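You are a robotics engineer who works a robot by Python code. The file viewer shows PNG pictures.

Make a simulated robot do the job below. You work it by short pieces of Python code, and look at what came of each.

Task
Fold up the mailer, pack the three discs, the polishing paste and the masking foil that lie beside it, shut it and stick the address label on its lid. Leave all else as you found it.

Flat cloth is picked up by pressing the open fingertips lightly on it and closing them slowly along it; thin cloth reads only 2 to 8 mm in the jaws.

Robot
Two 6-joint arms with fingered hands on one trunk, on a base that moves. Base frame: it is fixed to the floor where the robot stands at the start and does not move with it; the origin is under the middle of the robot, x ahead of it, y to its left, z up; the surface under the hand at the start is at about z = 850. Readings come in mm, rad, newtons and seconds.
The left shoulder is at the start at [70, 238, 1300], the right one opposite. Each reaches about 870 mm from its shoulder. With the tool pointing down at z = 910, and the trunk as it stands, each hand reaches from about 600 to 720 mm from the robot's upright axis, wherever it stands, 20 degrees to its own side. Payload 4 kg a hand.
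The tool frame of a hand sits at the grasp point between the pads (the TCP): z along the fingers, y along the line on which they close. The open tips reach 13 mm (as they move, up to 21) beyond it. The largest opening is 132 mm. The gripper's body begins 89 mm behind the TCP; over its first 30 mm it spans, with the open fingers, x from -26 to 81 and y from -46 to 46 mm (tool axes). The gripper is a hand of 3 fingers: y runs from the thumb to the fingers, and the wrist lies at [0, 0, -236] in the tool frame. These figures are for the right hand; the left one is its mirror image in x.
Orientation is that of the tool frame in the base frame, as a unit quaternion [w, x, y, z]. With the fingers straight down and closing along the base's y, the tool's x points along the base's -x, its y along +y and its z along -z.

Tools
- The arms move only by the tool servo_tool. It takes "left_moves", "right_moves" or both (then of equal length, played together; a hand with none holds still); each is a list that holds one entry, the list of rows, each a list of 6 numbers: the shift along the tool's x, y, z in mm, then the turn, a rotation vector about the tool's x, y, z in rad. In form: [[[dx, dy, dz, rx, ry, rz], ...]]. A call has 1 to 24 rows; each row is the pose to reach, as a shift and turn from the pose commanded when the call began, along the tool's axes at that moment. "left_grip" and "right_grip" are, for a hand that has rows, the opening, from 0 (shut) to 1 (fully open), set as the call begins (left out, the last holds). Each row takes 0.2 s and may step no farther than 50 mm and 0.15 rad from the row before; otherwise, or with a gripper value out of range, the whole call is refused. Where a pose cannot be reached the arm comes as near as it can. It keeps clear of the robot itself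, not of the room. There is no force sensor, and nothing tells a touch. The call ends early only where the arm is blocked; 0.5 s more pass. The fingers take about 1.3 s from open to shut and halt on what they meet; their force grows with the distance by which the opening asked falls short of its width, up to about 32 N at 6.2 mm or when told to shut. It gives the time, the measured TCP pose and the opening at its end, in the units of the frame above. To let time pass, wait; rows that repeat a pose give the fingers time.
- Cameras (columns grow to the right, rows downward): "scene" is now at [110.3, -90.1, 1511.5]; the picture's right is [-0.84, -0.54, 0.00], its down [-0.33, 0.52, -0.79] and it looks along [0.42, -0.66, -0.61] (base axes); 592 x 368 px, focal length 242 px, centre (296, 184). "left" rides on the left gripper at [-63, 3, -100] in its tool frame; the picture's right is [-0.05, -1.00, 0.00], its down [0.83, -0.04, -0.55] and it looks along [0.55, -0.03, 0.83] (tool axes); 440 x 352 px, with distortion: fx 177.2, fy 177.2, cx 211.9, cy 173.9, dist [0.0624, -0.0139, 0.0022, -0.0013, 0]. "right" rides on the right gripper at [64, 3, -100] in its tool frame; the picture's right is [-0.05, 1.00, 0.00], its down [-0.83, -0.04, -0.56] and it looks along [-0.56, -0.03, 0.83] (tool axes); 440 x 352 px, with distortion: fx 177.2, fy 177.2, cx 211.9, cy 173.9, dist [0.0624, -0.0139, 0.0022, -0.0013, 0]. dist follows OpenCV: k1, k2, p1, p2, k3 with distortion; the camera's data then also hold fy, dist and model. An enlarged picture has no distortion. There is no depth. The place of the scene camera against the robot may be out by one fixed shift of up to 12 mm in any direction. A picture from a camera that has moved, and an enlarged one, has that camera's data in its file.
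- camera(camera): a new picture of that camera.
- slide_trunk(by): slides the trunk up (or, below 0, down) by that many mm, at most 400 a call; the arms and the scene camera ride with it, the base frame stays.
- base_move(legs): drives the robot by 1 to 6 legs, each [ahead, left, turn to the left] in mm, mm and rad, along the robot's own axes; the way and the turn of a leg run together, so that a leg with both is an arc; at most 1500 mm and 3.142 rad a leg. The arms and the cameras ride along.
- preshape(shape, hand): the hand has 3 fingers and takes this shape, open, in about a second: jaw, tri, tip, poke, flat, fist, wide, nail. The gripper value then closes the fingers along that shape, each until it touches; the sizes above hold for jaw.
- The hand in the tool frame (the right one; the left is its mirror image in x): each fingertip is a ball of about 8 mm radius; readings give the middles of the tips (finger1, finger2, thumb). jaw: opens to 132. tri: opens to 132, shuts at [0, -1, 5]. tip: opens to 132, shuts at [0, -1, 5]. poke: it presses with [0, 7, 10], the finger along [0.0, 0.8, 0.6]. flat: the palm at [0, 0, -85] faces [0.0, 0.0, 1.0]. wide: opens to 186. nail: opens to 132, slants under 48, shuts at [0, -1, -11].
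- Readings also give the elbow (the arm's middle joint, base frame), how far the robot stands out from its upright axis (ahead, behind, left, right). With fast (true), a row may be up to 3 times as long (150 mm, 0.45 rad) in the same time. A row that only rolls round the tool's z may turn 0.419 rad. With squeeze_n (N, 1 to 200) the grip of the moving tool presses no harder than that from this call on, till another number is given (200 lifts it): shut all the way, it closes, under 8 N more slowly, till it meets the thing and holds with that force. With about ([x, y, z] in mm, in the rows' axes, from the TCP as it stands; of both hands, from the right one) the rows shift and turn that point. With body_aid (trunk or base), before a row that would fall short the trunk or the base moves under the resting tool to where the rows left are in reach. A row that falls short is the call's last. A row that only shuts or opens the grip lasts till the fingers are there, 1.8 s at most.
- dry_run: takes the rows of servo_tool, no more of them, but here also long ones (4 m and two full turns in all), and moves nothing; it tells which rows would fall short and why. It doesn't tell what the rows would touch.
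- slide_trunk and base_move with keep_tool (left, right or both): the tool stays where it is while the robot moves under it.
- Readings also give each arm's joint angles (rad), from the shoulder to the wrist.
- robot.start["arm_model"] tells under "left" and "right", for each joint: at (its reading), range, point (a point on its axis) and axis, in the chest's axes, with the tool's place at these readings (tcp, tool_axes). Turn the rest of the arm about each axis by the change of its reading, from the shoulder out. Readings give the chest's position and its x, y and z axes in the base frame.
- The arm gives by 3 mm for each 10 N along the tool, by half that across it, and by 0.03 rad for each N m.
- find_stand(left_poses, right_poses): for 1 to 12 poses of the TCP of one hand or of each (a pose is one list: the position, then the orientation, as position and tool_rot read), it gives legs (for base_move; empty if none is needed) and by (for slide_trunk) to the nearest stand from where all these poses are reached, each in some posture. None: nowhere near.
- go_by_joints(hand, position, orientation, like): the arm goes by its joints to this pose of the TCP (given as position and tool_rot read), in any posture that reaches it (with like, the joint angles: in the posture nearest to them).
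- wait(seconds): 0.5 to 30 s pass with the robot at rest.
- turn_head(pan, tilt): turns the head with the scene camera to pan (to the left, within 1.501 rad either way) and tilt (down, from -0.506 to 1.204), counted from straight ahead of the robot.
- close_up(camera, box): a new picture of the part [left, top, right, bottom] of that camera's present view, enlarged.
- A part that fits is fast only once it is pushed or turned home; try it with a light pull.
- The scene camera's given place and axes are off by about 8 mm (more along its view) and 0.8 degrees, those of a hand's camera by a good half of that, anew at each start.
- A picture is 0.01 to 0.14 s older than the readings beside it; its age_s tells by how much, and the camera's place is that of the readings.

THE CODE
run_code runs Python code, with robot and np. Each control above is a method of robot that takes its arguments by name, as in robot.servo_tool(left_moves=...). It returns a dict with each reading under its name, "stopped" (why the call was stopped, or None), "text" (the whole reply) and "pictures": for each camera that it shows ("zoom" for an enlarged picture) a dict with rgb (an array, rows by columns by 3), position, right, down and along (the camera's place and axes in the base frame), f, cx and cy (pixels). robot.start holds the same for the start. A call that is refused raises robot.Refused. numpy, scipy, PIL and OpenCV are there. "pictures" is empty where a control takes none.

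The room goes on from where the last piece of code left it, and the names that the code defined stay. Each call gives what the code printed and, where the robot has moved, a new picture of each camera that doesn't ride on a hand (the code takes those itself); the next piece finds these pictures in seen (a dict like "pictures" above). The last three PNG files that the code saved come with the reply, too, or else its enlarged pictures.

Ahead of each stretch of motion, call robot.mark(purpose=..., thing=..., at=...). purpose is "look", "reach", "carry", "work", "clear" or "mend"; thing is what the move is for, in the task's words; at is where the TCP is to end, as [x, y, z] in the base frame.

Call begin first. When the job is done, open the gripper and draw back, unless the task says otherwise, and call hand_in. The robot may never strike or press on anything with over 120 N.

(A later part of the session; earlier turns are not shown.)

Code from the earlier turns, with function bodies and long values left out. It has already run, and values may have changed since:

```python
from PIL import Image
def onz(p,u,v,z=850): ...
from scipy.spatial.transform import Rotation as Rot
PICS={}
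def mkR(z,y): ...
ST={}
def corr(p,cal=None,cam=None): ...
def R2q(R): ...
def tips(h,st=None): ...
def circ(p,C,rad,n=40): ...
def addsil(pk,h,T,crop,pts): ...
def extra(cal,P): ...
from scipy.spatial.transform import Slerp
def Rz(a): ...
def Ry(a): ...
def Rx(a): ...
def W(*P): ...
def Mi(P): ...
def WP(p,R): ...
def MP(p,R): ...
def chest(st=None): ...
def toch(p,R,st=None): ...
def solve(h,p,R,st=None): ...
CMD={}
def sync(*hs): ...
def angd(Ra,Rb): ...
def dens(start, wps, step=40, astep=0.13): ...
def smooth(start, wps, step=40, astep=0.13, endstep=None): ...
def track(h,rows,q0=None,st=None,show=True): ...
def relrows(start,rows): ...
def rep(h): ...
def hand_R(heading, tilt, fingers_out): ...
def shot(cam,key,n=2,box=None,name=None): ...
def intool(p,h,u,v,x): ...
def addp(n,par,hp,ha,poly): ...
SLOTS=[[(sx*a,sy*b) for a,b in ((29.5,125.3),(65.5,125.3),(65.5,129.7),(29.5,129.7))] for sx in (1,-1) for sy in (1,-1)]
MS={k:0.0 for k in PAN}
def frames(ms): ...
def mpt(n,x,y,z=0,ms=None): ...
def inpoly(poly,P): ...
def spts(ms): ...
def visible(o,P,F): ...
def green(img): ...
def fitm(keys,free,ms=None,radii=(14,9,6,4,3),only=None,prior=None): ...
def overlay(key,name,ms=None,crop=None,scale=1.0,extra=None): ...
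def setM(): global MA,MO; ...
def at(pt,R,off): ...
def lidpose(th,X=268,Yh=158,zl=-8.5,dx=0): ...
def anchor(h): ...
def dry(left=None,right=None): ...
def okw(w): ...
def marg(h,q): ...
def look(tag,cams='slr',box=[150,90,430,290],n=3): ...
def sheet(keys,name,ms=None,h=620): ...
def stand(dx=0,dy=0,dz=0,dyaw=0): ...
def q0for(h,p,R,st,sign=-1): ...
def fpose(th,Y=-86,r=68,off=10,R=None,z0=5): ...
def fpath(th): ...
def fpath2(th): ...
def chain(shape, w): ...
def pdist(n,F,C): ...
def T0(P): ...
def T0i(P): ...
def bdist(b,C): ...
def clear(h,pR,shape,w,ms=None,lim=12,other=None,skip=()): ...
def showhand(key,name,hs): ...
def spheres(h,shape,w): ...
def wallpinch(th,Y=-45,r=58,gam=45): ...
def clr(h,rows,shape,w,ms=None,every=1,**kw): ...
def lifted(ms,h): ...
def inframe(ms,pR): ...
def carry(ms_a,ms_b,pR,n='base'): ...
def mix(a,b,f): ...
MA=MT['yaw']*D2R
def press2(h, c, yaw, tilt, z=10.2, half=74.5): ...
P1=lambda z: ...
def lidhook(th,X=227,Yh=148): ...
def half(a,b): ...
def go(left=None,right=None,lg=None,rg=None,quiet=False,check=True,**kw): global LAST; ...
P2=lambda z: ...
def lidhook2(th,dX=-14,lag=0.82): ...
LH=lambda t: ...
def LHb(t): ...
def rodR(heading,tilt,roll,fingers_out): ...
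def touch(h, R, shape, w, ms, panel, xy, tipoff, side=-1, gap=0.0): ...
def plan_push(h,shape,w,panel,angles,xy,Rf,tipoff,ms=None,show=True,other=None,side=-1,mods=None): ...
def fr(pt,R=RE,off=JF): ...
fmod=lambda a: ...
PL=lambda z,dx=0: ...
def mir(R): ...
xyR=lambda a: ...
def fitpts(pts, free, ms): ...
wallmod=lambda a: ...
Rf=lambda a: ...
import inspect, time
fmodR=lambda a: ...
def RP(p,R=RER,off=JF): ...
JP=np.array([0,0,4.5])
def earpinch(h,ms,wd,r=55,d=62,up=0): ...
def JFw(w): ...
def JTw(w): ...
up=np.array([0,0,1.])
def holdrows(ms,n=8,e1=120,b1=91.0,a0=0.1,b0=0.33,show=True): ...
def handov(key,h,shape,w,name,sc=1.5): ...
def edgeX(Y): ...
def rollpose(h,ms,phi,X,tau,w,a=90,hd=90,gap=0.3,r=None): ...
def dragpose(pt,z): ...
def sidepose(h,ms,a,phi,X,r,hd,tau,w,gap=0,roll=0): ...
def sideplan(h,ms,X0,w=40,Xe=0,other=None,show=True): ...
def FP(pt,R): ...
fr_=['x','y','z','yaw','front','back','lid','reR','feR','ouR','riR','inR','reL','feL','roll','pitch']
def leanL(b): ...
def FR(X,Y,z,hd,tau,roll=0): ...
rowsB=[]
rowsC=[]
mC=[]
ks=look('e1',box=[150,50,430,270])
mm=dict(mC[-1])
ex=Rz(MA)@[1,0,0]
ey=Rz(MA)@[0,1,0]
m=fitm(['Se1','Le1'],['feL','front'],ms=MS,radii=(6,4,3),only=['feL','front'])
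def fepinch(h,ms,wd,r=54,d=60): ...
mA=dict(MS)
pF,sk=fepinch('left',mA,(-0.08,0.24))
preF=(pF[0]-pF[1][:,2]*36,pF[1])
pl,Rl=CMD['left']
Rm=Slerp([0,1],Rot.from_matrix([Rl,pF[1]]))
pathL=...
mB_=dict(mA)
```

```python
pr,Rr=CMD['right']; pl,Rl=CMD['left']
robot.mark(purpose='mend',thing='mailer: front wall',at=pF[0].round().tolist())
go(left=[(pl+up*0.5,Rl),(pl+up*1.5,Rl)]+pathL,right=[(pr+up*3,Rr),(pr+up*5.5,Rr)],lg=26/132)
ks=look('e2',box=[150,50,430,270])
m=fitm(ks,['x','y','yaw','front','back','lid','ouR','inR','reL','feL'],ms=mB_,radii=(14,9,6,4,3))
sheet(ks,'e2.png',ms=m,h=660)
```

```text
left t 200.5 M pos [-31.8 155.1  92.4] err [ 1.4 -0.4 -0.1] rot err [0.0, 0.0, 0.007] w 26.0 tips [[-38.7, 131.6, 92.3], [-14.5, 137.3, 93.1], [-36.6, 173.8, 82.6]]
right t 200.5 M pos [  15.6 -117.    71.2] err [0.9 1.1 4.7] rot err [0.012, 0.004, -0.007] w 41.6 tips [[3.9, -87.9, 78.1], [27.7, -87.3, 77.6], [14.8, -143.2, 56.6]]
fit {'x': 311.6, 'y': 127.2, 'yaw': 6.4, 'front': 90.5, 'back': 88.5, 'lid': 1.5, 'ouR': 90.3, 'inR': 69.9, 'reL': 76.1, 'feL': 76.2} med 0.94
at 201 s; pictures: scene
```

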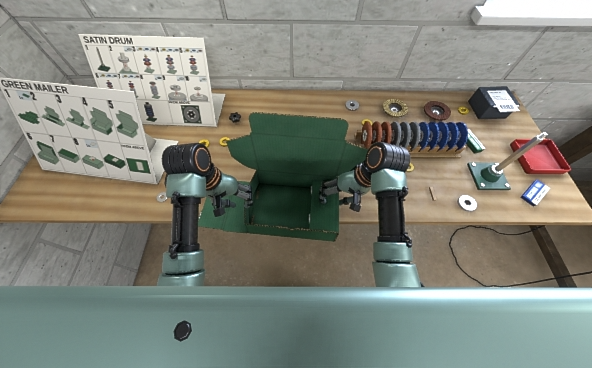

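View /workdir/runs/start0/e2.png

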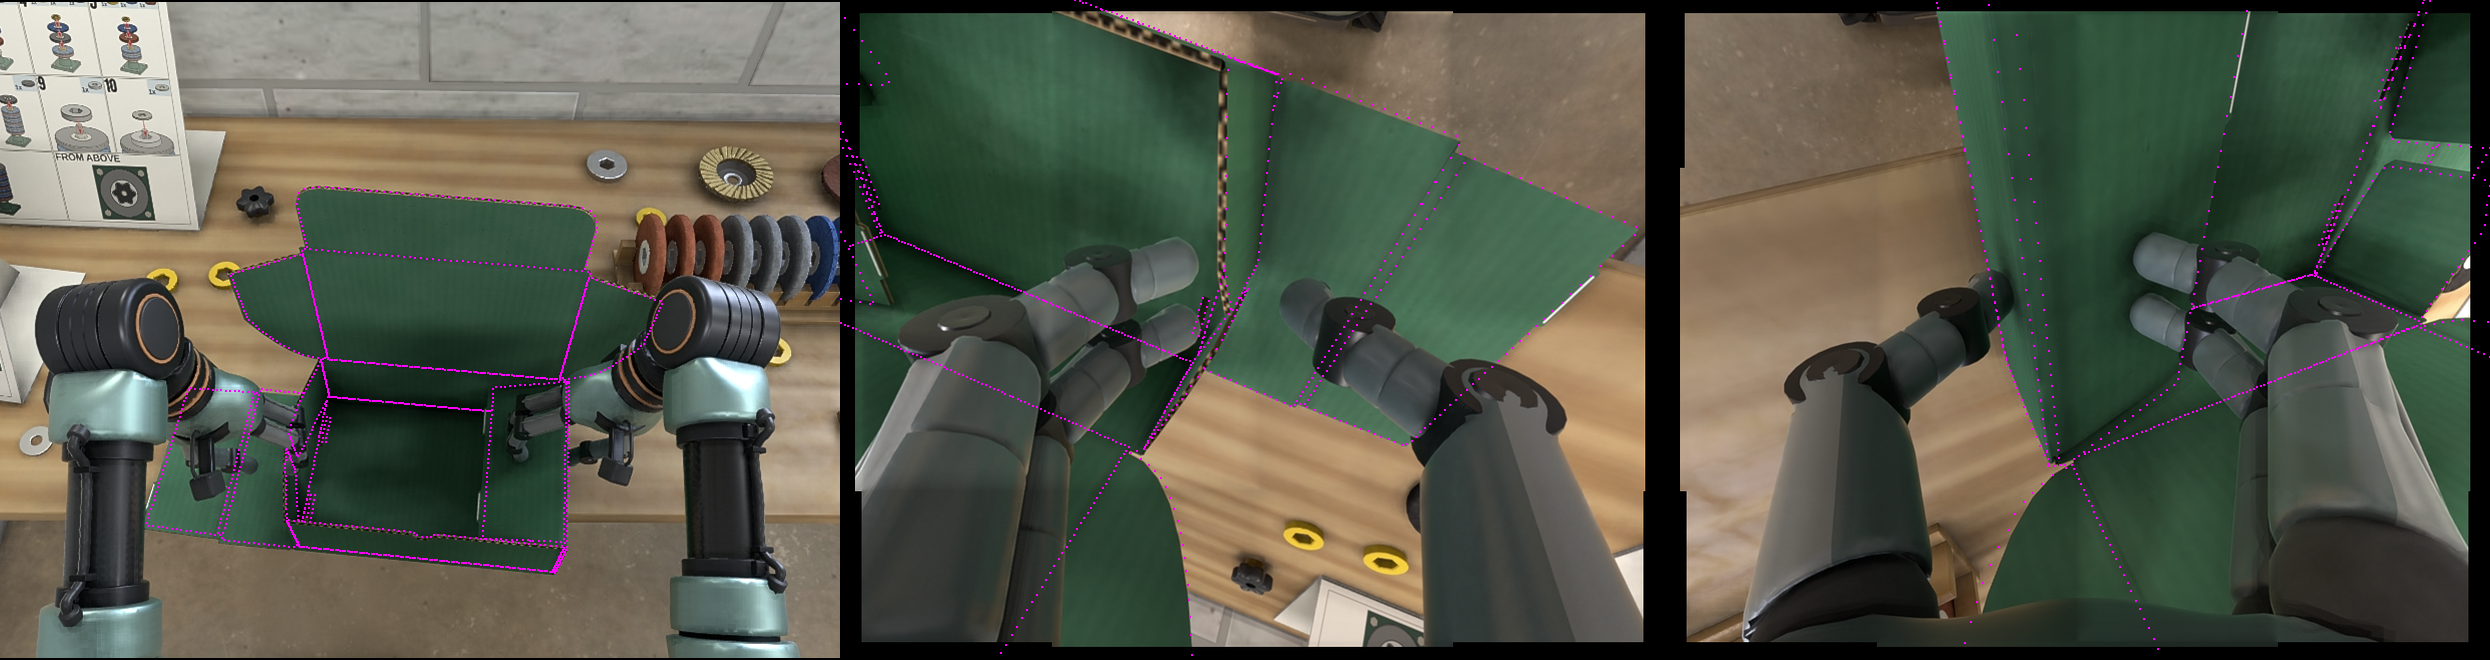

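```python
MS.update(back=87.5,front=91,reL=76,feL=76,x=311.2,y=127.6,yaw=6.45,inR=71); setM()
pF,sk=fepinch('left',MS,(-0.08,0.24)); pF=(pF[0]-ex*0.7,pF[1])
go(left=dens(CMD['left'],[pF],step=14),quiet=True)
go(left=[CMD['left']],lg=0,squeeze_n=14); print(ST['left_fingertips'])
pl,Rl=CMD['left']; pr,Rr=CMD['right']
pR,mm,r_=rollpose('right',MS,96,15,24,41,a=90.5); print(Mi(pR[0]),Mi(pr))
robot.mark(purpose='mend',thing='mailer: right inner wall',at=pR[0].round().tolist())
rr=dens(CMD['right'],[pR],step=6)
go(left=[(pl,Rl),(pl,Rl),(pl+up*1.5-ex*1.2,Rl)],right=rr+[pR])
ks=look('e3',box=[150,50,430,270])
m=fitm(ks,['x','y','yaw','front','back','lid','ouR','inR','reL','feL'],ms=dict(MS,inR=58),radii=(14,9,6,4,3))
sheet(ks,'e3.png',ms=m,h=660)
```

```text
left t 203.1 M pos [-31.1 145.7  58.4] err [ 0.9 -1.4 -0.3] rot err [0.003, -0.001, 0.003] w 0.1 tips [[-40.5, 134.6, 54.9], [-17.3, 140.8, 55.9], [-32.6, 151.8, 51.9]]
[[-11.9, 7.4, 5.3], [12.1, 7.2, 4.7], [-0.1, -7.7, 4.7]]
[  15.   -119.06   83.06] [  14.18 -117.61   66.48]
left t 204.4 M pos [-32.3 146.4  59.3] err [ 1.  -0.7 -0.9] rot err [0.001, -0.003, 0.001] w 0.1 tips [[-41.7, 135.2, 55.8], [-18.5, 141.4, 56.9], [-33.5, 152.6, 54.5]]
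right t 204.4 M pos [  15.1 -117.4   83.8] err [0.1 1.6 0.7] rot err [-0.003, 0.006, -0.005] w 36.9 tips [[2.9, -91.1, 90.0], [27.1, -91.5, 89.7], [14.8, -139.1, 69.4]]
fit {'x': 309.0, 'y': 129.7, 'yaw': 6.6, 'front': 91.1, 'back': 84.8, 'lid': 3.8, 'ouR': 89.2, 'inR': 55.9, 'reL': 76.2, 'feL': 77.1} med 0.60
at 204 s; pictures: scene
```

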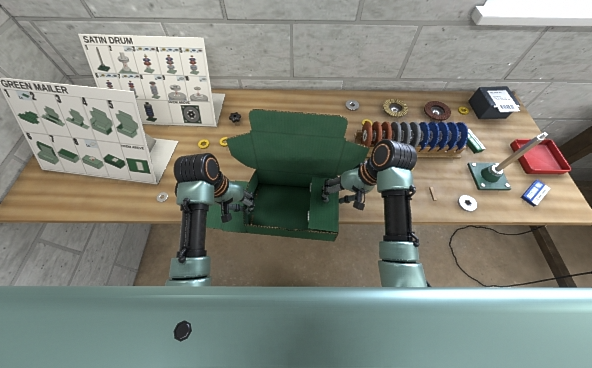

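View /workdir/runs/start0/e3.png

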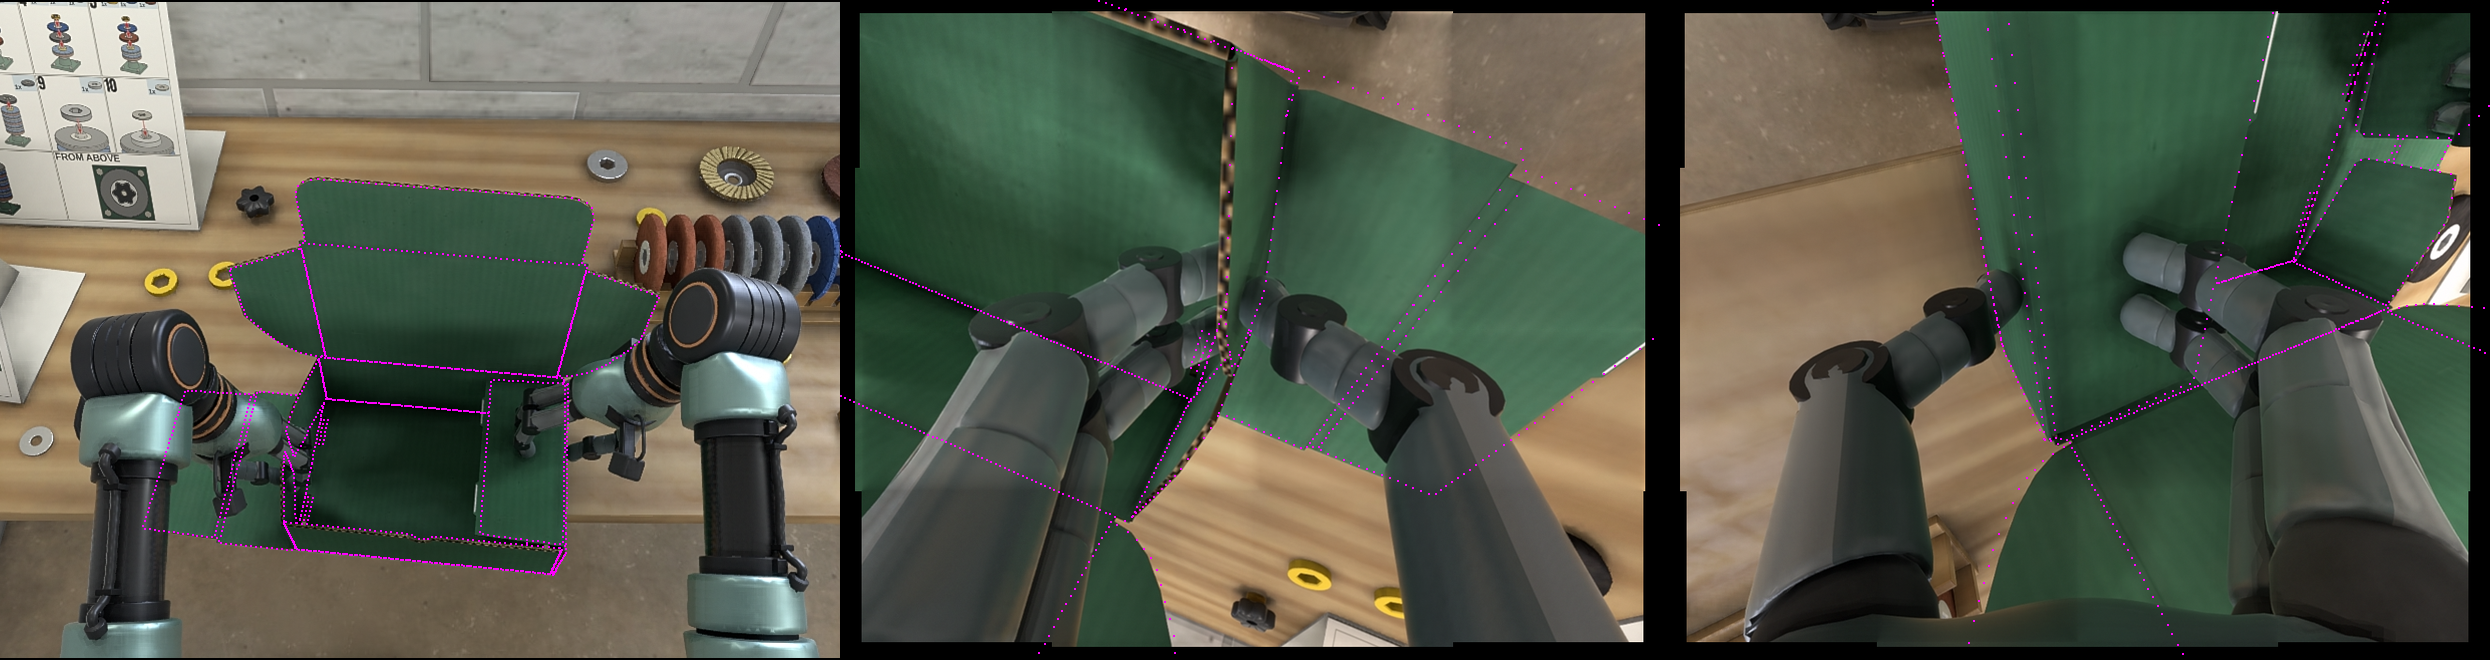

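```python
shot('scene','Sz',6,box=[290,190,350,250]); a=PICS['Sz']['rgb'].astype(float); a=(255*(a/255)**0.6).astype(np.uint8)
Image.fromarray(a).resize((1000,1000),Image.LANCZOS).save('z.png')
r=robot.camera(camera='left'); a=r['pictures']['left']['rgb'].astype(float); a=(255*(a/255)**0.6).astype(np.uint8); Image.fromarray(a).resize((1100,880),Image.LANCZOS).save('z1.png')
print(ST['right_fingertips'])
```

```text
[[12.4, 26.5, 5.0], [-11.8, 26.2, 5.1], [0.1, -25.6, 4.4]]
at 204 s; pictures: z.png, z1.png
```

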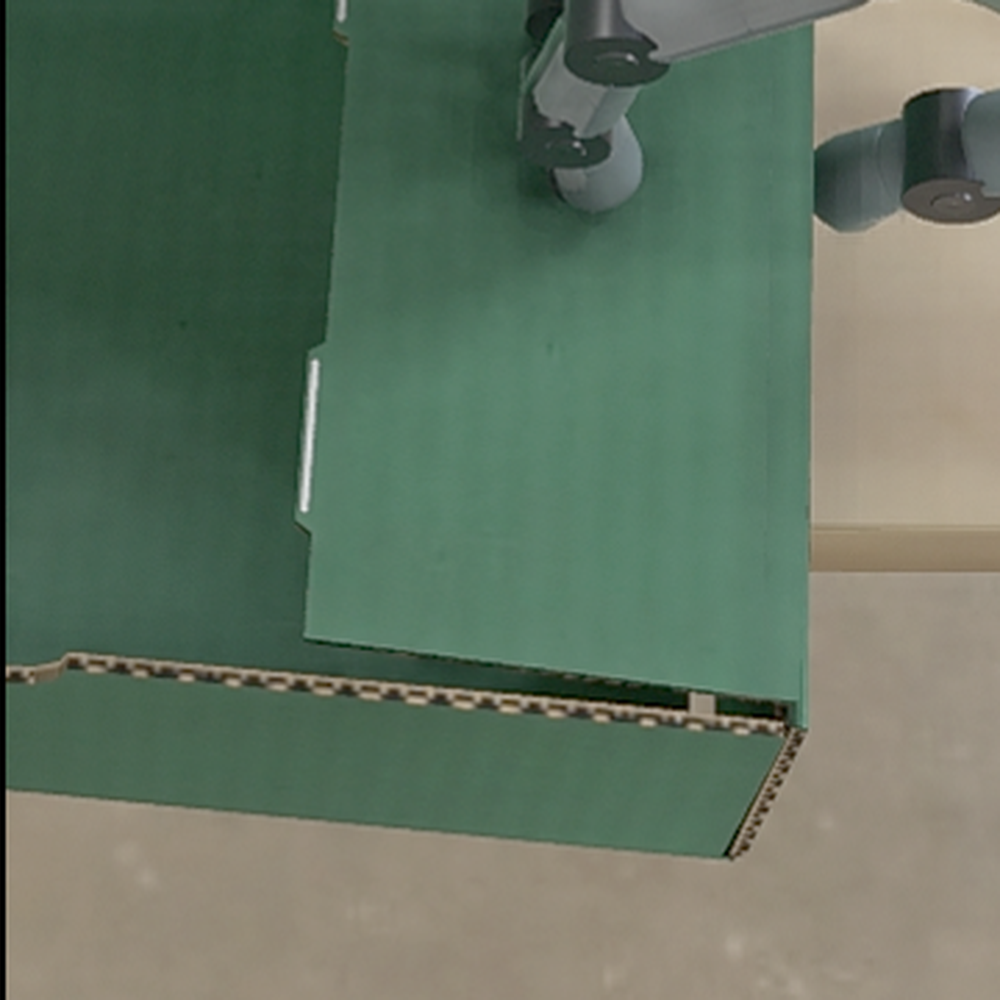

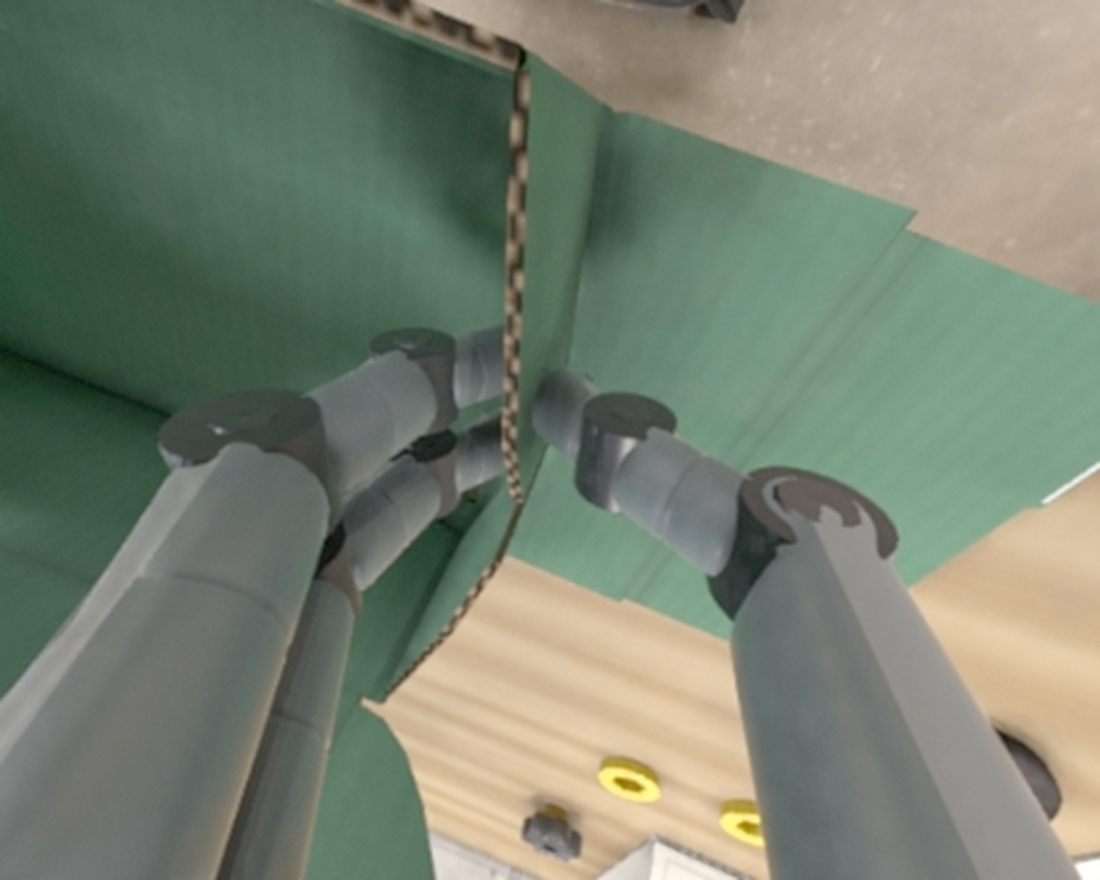

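```python
MS.update(m); MS.update(x=310,y=129.3,yaw=6.6,feR=90); setM(); ex=Rz(MA)@[1,0,0]; ey=Rz(MA)@[0,1,0]
rowsC=[];mC=[]
for phi,tau in [(106,23),(116,22),(126,21.5),(135,21),(142,21),(148,21)]:
    pR,mm,r_=rollpose('right',MS,phi,15,tau,36,a=90,gap=-0.5); rowsC.append(pR); mC.append(mm)
    print(phi,'r %.0f'%r_,Mi(pR[0]+pR[1]@JFw(36)).round(),Mi(pR[0]+pR[1]@JTw(36)).round())
Q,e=track('right',rowsC)
robot.mark(purpose='work',thing='mailer: right inner wall',at=rowsC[-1][0].round().tolist())
go(right=rowsC); rep('left'); print(ST['right_fingertips'])
ks=look('e4',box=[150,50,430,270])
mm=dict(mC[-1]); mm.update(riR=60,inR=88)
m=fitm(ks,['x','y','yaw','front','back','lid','ouR','inR','reL','feL','roll'],ms=mm,radii=(14,9,6,4,3))
sheet(ks,'e4.png',ms=m,h=660)
shot('scene','Sz',6,box=[290,150,400,250]); a=PICS['Sz']['rgb'].astype(float); Image.fromarray((255*(a/255)**0.7).astype(np.uint8)).resize((1100,1000),Image.LANCZOS).save('z.png')
```

```text
106 r 33 [ 15. -94.  85.] [  15. -143.   65.]
116 r 34 [ 15. -94.  78.] [  15. -143.   59.]
126 r 35 [ 15. -94.  71.] [  15. -143.   52.]
135 r 39 [ 15. -93.  63.] [  15. -143.   44.]
142 r 43 [ 15. -93.  55.] [  15. -143.   36.]
148 r 49 [ 15. -93.  47.] [  15. -143.   28.]
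right rows 6 err 0.0 min margin 0.01 at 3 [ 0.04 -0.13  0.    1.76  0.24 -1.76 -1.42] max step 0.03 end [ 0.04 -0.13  0.    1.71  0.24 -1.71 -1.44]
right t 206.1 M pos [  15.1 -117.9   44.7] err [0.1 1.9 3.4] rot err [0.002, 0.006, -0.008] w 38.0 tips [[3.0, -89.6, 50.3], [27.9, -90.2, 49.9], [14.8, -140.2, 31.4]]
left t 206.1 M pos [-31.  144.6  59.3] err [ 0.9 -0.7 -0.9] rot err [0.001, -0.003, 0.001] w 0.1 tips [[-40.4, 133.5, 55.8], [-17.2, 139.6, 56.9], [-32.2, 150.9, 54.5]]
[[12.4, 28.3, 5.0], [-12.5, 27.9, 5.1], [0.1, -25.6, 4.4]]
fit {'x': 312.2, 'y': 129.5, 'yaw': 6.6, 'front': 88.3, 'back': 87.8, 'lid': 1.8, 'ouR': 89.8, 'inR': 82.6, 'reL': 75.9, 'feL': 76.1, 'roll': -0.3} med 0.94
at 206 s; pictures: scene, z.png
```

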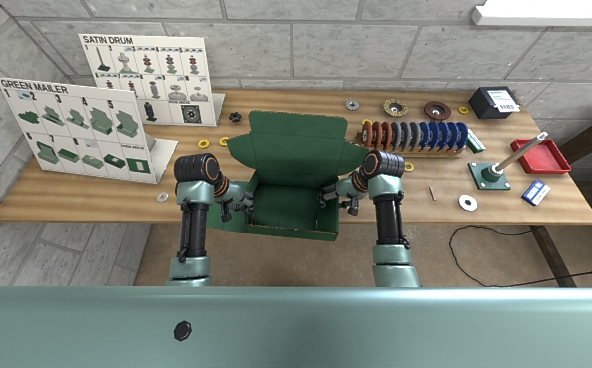

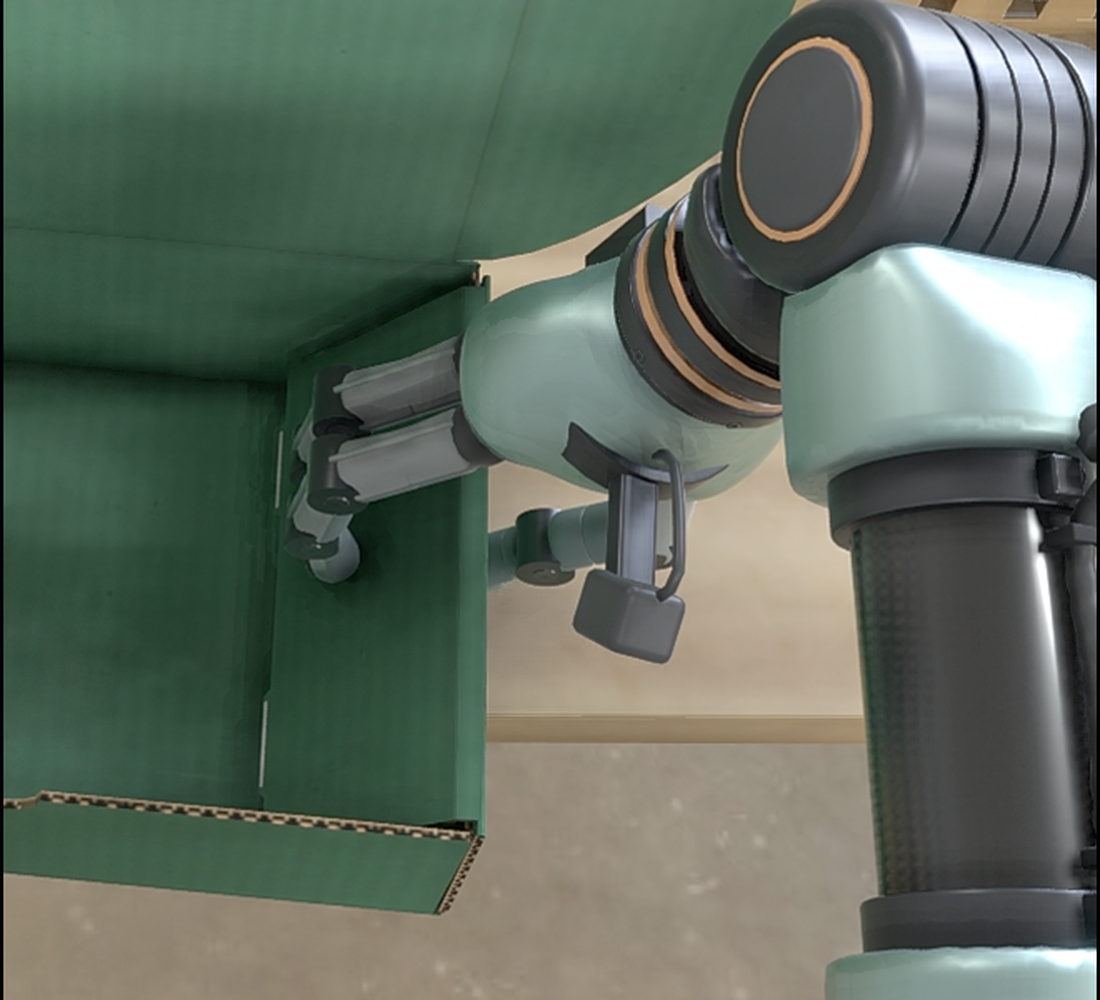

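View /workdir/runs/start0/e4.png

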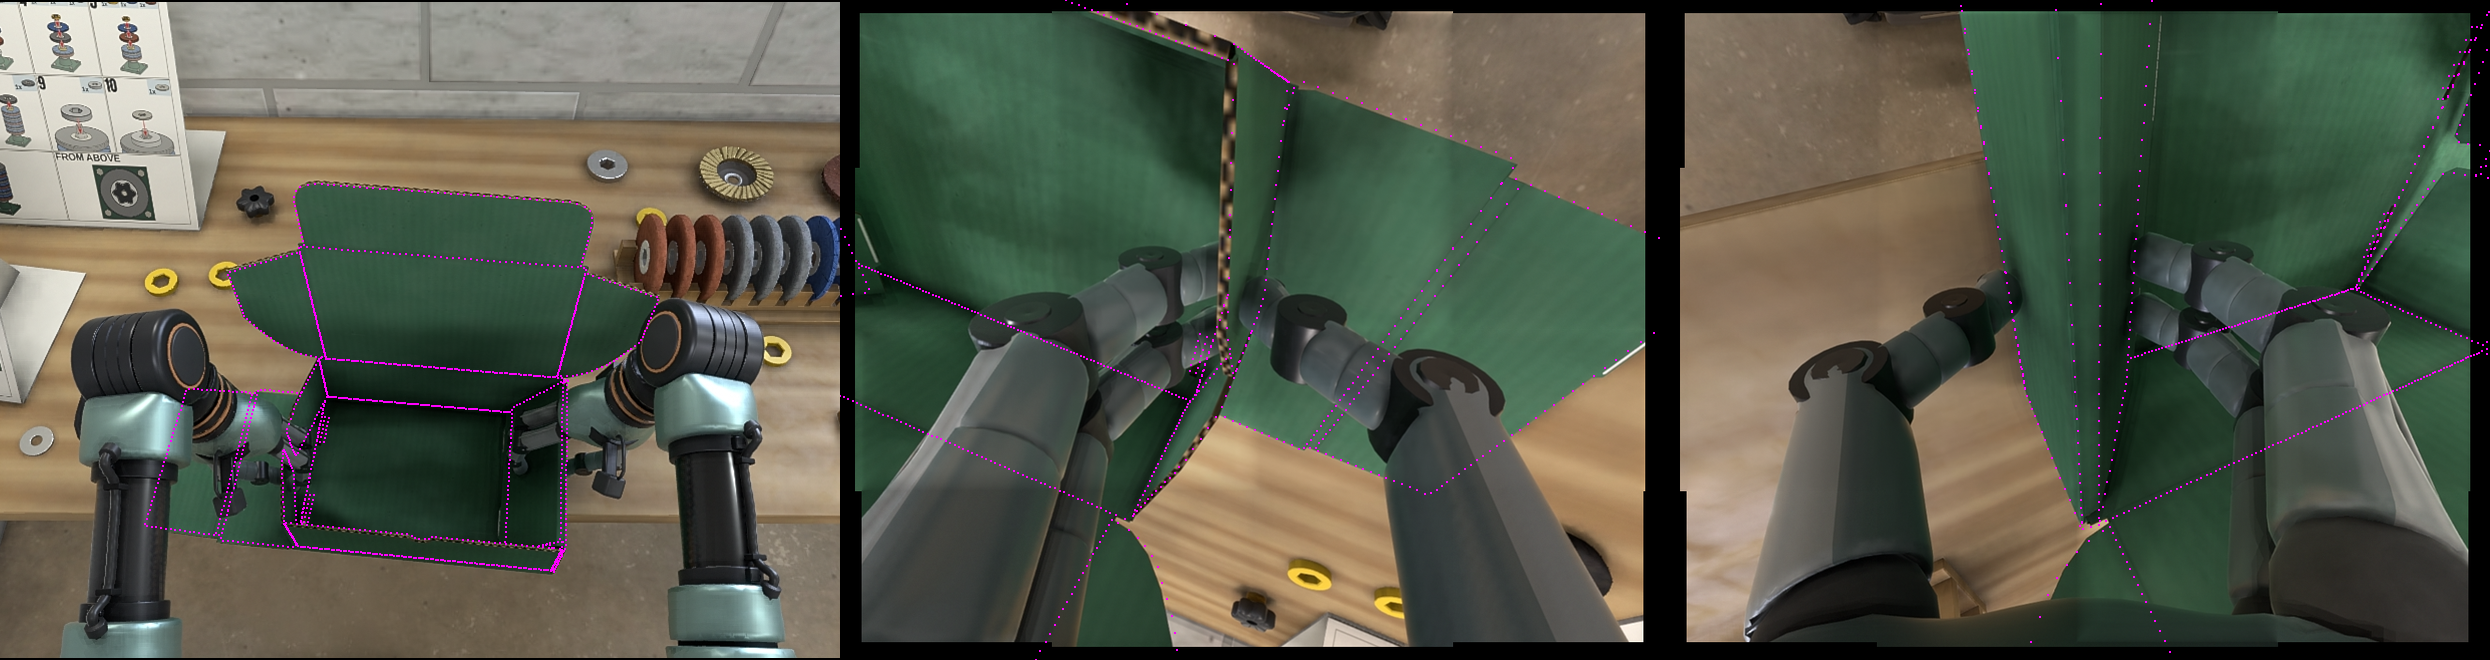

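```python
pr,Rr=CMD['right']
rows=[(pr-Rr[:,1]*s+up*u,Rr) for s,u in [(2,0.5),(5,1),(8,1.5),(11,1.5),(13.5,1.5),(13.5,1.5),(13.5,1.5),(13.5,1.5)]]
track('right',rows)
robot.mark(purpose='work',thing='mailer: right inner wall',at=rows[-1][0].round().tolist())
go(right=rows,rg=0,squeeze_n=24); rep('left'); print(ST['right_fingertips'])
ks=look('e5',box=[150,50,430,270])
mm=dict(m); mm.update(riR=85,inR=90)
m=fitm(ks,['x','y','yaw','front','back','lid','ouR','inR','reL','feL','roll'],ms=mm,radii=(14,9,6,4,3))
sheet(ks,'e5.png',ms=m,h=660)
shot('scene','Sz',6,box=[290,150,400,250]); a=PICS['Sz']['rgb'].astype(float); Image.fromarray((255*(a/255)**0.7).astype(np.uint8)).resize((1100,1000),Image.LANCZOS).save('z.png')
```

```text
right rows 8 err 0.0 min margin 0.02 at 0 [ 0.04 -0.12  0.    1.71  0.25 -1.71 -1.43] max step 0.02 end [ 0.03 -0.08  0.    1.71  0.29 -1.7  -1.43]
right t 208.2 M pos [  15.8 -131.    39.9] err [0.8 1.4 1.9] rot err [-0.002, 0.006, -0.006] w 23.0 tips [[3.7, -111.9, 42.7], [28.0, -111.5, 43.3], [15.8, -144.9, 32.2]]
left t 208.2 M pos [-30.9 144.4  59.3] err [ 0.9 -0.9 -0.9] rot err [-0.001, -0.003, 0.003] w 0.1 tips [[-40.6, 133.0, 56.4], [-17.1, 139.4, 56.9], [-32.2, 150.7, 54.5]]
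[[12.3, 18.7, 4.2], [-12.0, 19.5, 3.7], [-0.1, -15.7, 2.2]]
fit {'x': 312.7, 'y': 125.7, 'yaw': 6.2, 'front': 88.4, 'back': 87.7, 'lid': 1.9, 'ouR': 93.0, 'inR': 83.6, 'reL': 72.8, 'feL': 73.3, 'roll': -0.4} med 1.00
at 208 s; pictures: scene, z.png
```

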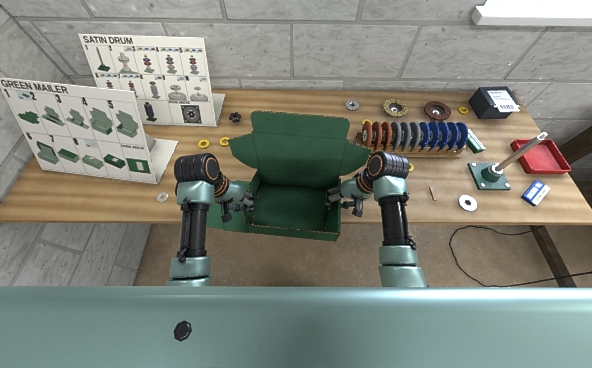

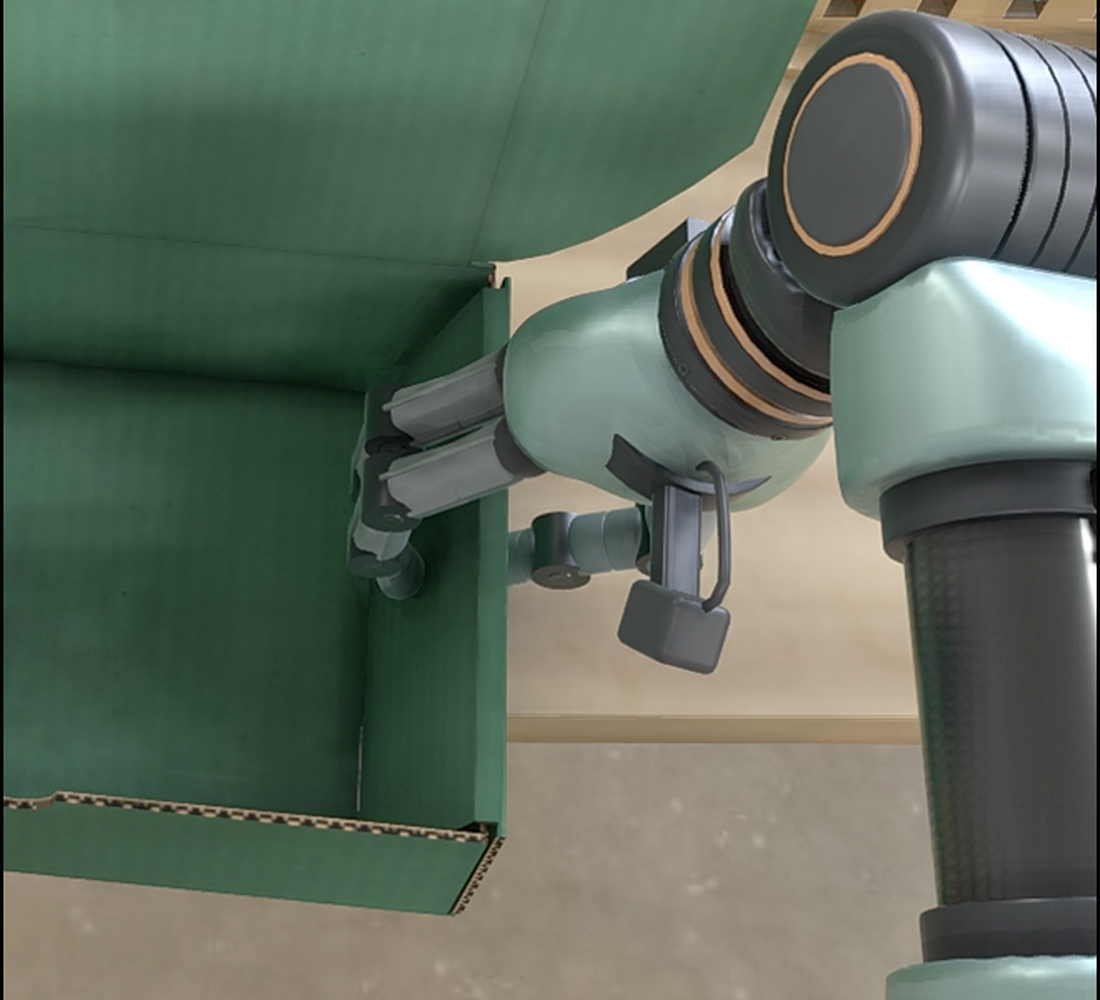

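View /workdir/runs/start0/e5.png

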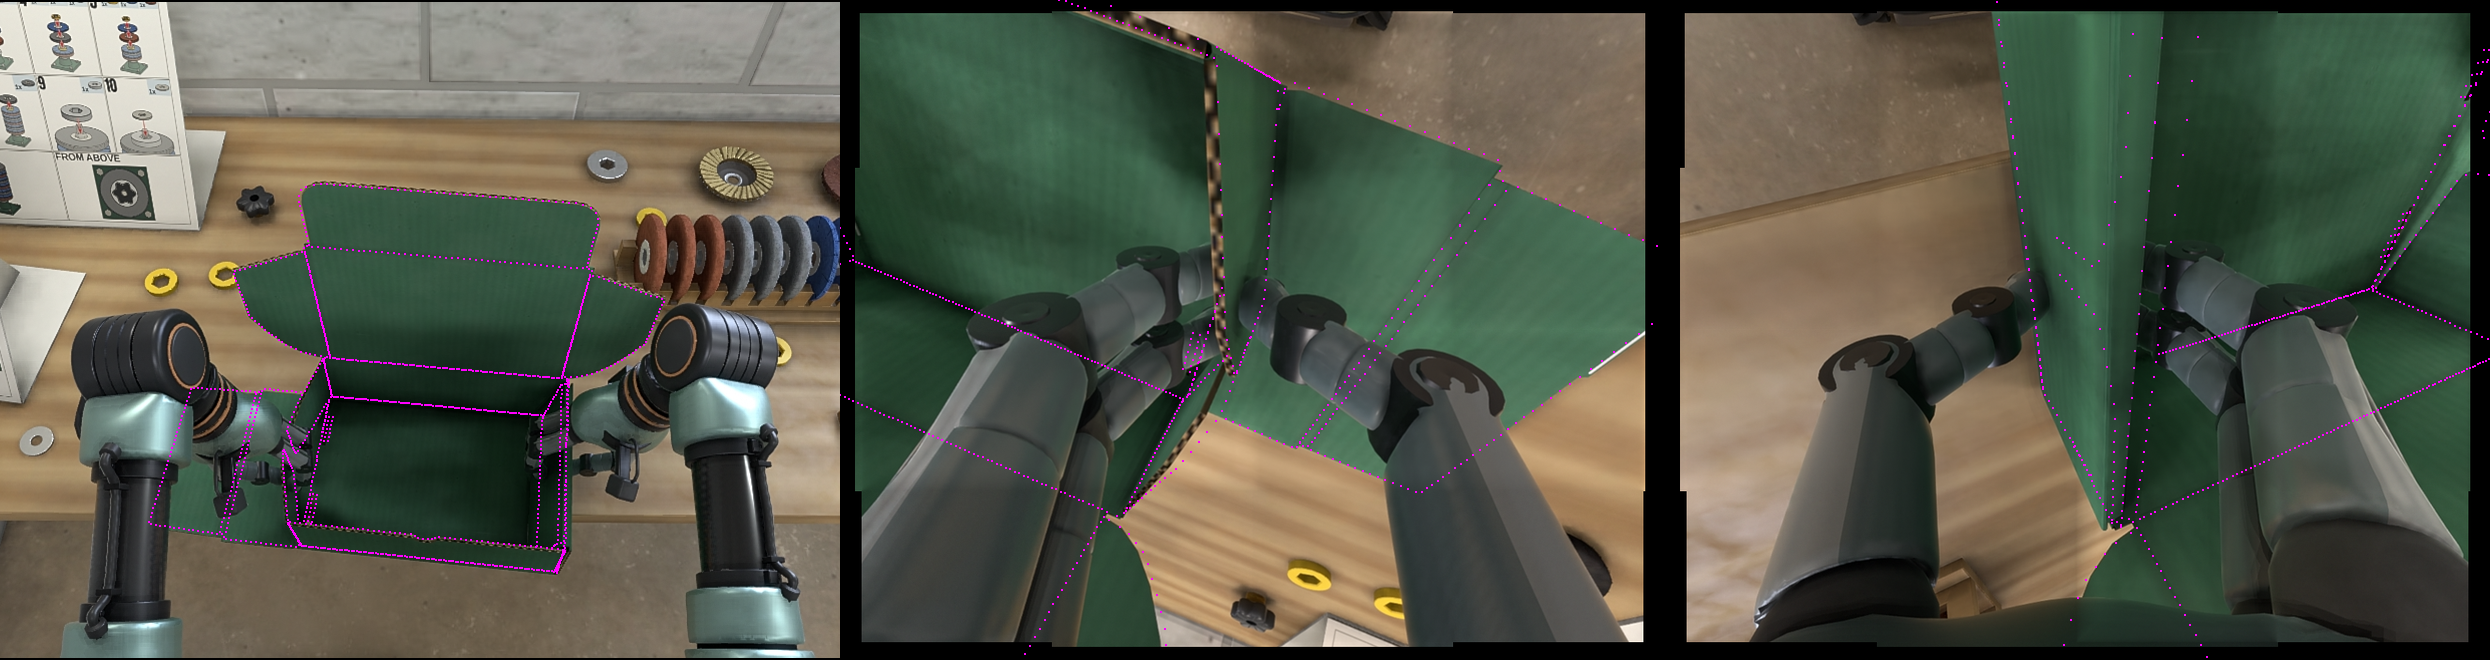

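```python
go(right=[CMD['right']]*2,rg=0,squeeze_n=200); print(ST['right_fingertips'], ST['right_width'])
shot('scene','Sz',6,box=[290,150,400,250]); a=PICS['Sz']['rgb'].astype(float); Image.fromarray((255*(a/255)**0.7).astype(np.uint8)).resize((1100,1000),Image.LANCZOS).save('z.png')
```

```text
right t 209.1 M pos [  15.8 -131.    39.8] err [0.8 1.4 1.8] rot err [-0.002, 0.006, -0.006] w 23.0 tips [[3.7, -111.9, 42.6], [28.0, -111.5, 43.2], [15.8, -144.9, 32.1]]
[[12.3, 18.7, 4.2], [-12.0, 19.5, 3.7], [-0.1, -15.7, 2.2]] 23.0
at 209 s; pictures: scene, z.png
```

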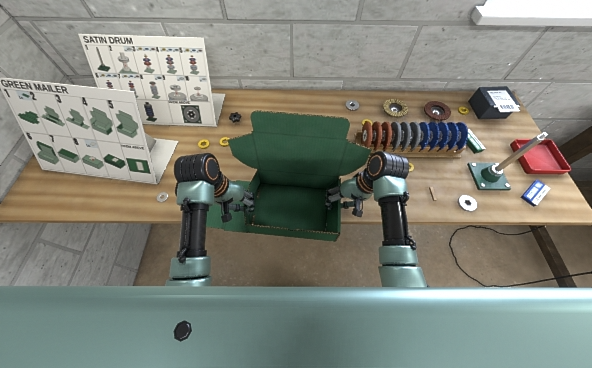

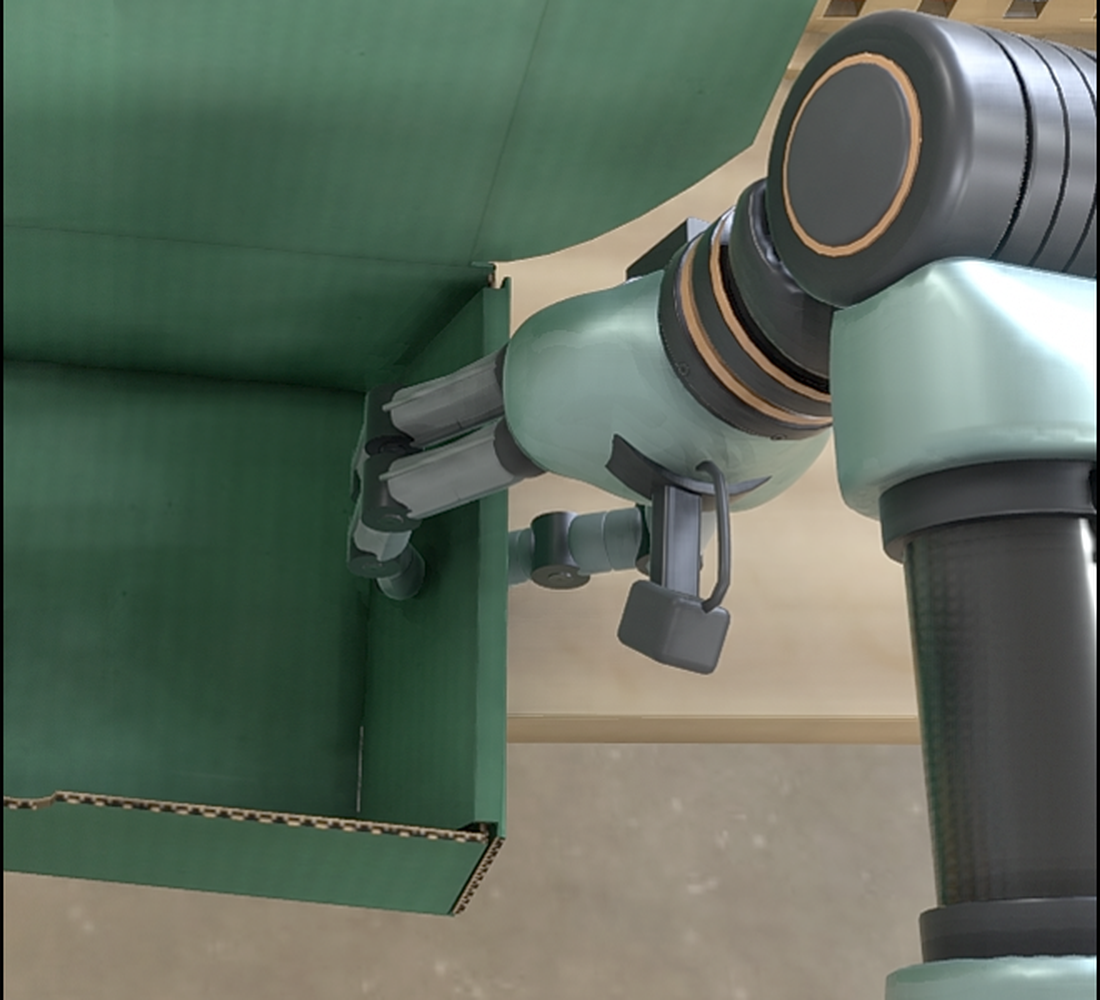

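```python
MS.update(x=311.6,y=125.7,yaw=6.3); setM()
p=corr(PICS['Sz']); sc=PICS['Sz']['rgb'].shape[1]/1100
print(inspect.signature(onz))
for nm_,uv,z in [('tab front end',(358,812),3),('tab rear end',(361,727),3),('edge mid',(366,650),5),('edge rear',(366,392),5),('rim in rear',(484,288),84),('rim out rear',(510,290),82),('rim in front',(474,822),84),('rim out front',(504,825),82),('front wall end top',(488,838),80),('floor corner front',(455,914),0)]:
    print(nm_,Mi(onz(p,uv[0]*sc,uv[1]*sc,850+z)).round(1))
print(SLOTS)
shot('right','Rz',3); a=PICS['Rz']['rgb'].astype(float); Image.fromarray((255*(a/255)**0.6).astype(np.uint8)).save('z1.png')
shot('left','Lz',4,box=[0,60,110,240]); a=PICS['Lz']['rgb'].astype(float); Image.fromarray((255*(a/255)**0.6).astype(np.uint8)).save('z2.png')
```

```text
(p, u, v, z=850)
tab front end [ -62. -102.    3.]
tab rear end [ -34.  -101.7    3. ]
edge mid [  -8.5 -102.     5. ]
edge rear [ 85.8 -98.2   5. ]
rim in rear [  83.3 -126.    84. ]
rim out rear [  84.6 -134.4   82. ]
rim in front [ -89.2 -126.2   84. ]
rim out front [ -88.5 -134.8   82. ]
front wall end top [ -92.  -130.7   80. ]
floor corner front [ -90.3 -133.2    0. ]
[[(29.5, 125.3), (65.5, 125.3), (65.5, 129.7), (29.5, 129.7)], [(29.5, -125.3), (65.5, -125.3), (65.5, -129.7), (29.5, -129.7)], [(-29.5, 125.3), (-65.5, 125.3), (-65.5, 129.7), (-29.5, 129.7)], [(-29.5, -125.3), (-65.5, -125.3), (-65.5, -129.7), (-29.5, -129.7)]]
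at 209 s; pictures: z1.png, z2.png
```

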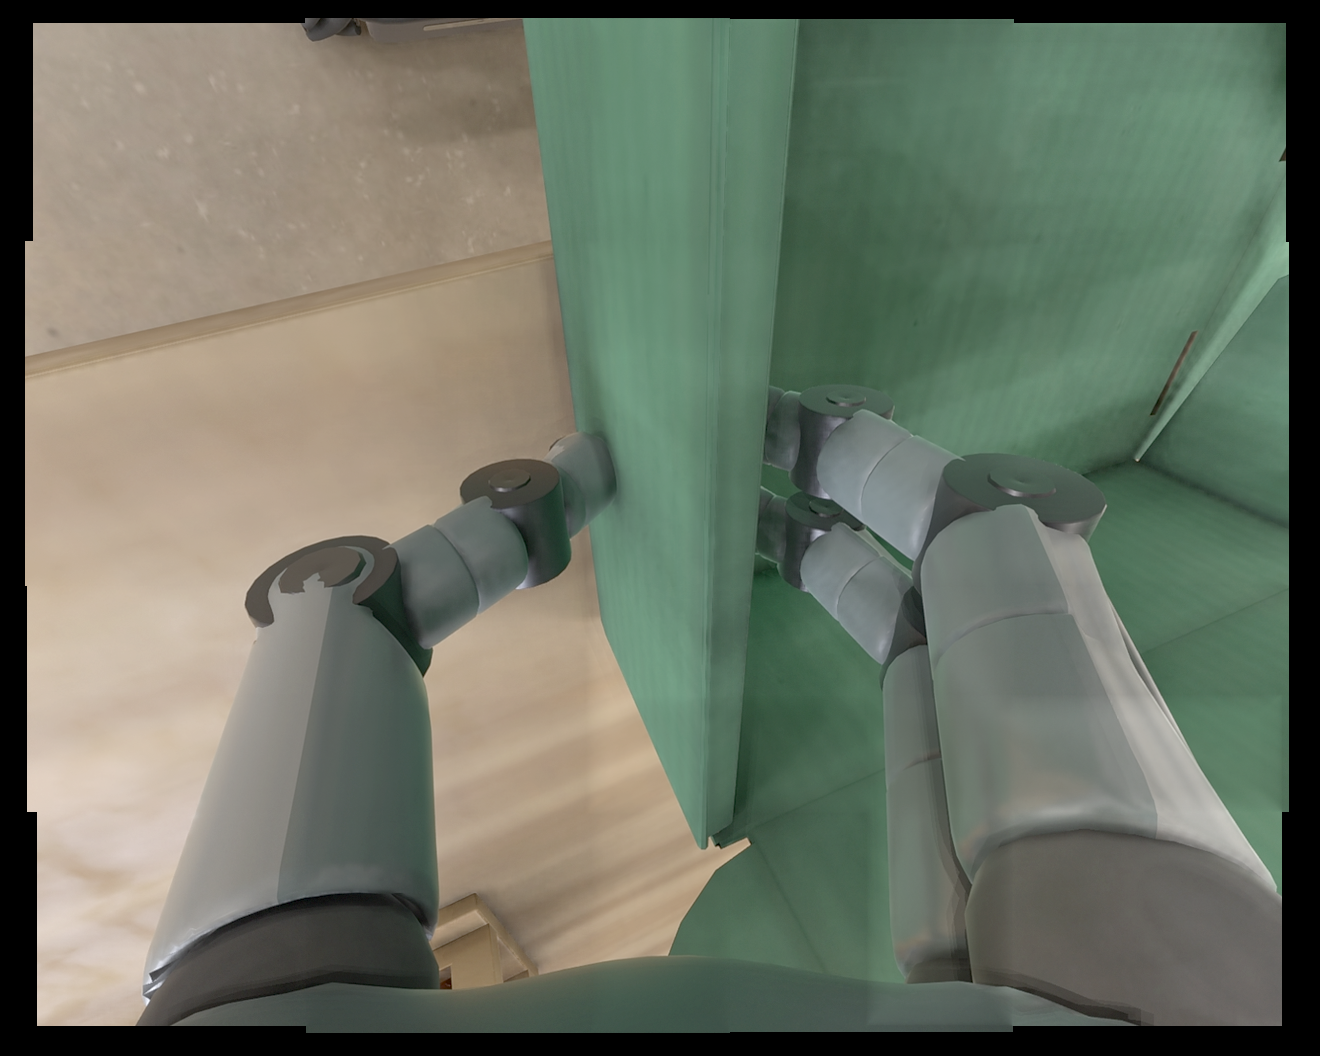

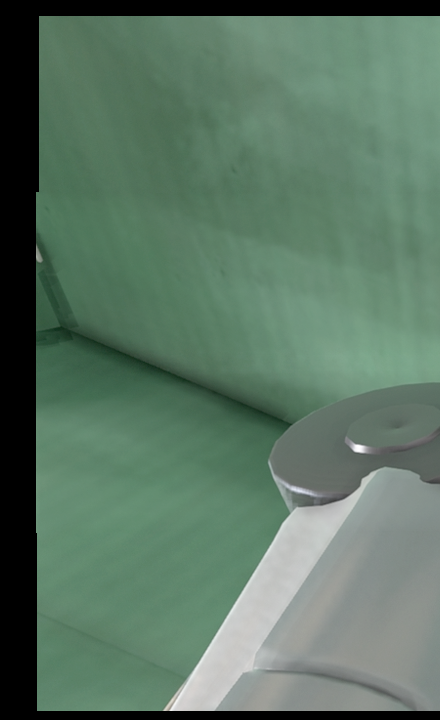

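```python
pr,Rr=CMD['right']
go(right=[(pr-Rr[:,1]*1.5,Rr),(pr-Rr[:,1]*3,Rr),(pr-Rr[:,1]*3,Rr)],rg=6/132); print(ST['right_fingertips'], ST['right_width'])
```

```text
right t 209.8 M pos [  15.5 -129.3   38.7] err [1.  2.1 1.8] rot err [-0.002, 0.005, -0.009] w 23.3 tips [[3.3, -110.3, 41.5], [27.6, -109.8, 42.1], [15.5, -143.2, 31.0]]
[[12.3, 18.7, 4.2], [-12.0, 19.5, 3.7], [-0.1, -15.7, 2.2]] 23.3
at 210 s; pictures: scene
```

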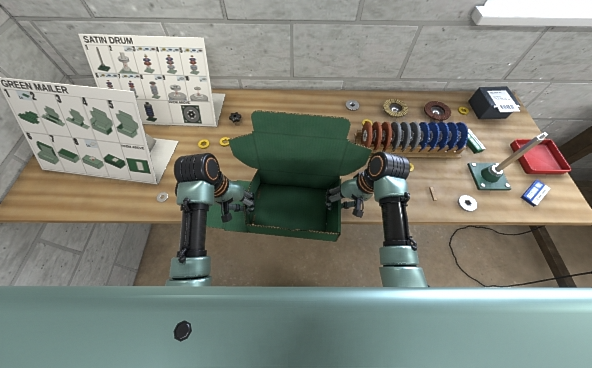

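```python
pr,Rr=CMD['right']
go(right=[(pr,Rr)],rg=25.5/132); print(ST['right_fingertips'], ST['right_width'])
go(right=[(pr-Rr[:,1]*1,Rr),(pr-Rr[:,1]*2,Rr),(pr-Rr[:,1]*3,Rr),(pr-Rr[:,1]*3,Rr),(pr-Rr[:,1]*3,Rr)],rg=0); print(ST['right_fingertips'], ST['right_width'])
shot('scene','Sz',6,box=[290,150,400,250]); a=PICS['Sz']['rgb'].astype(float); Image.fromarray((255*(a/255)**0.7).astype(np.uint8)).resize((1100,1000),Image.LANCZOS).save('z.png')
```

```text
right t 210.5 M pos [  15.7 -128.9   37.8] err [1.1 2.5 0.9] rot err [-0.002, 0.007, -0.008] w 26.4 tips [[3.6, -107.8, 41.0], [28.0, -108.0, 39.9], [15.1, -143.3, 30.2]]
[[12.1, 20.8, 4.6], [-12.3, 20.3, 5.4], [0.5, -16.2, 2.0]] 26.4
right t 211.5 M pos [  15.7 -130.9   37. ] err [1.2 3.3 1.2] rot err [0.0, 0.007, -0.008] w 23.5 tips [[4.5, -110.8, 40.7], [28.3, -110.0, 39.6], [15.8, -143.4, 30.6]]
[[11.3, 20.1, 3.8], [-12.5, 20.5, 5.0], [-0.1, -13.9, 1.5]] 23.5
at 212 s; pictures: scene, z.png
```

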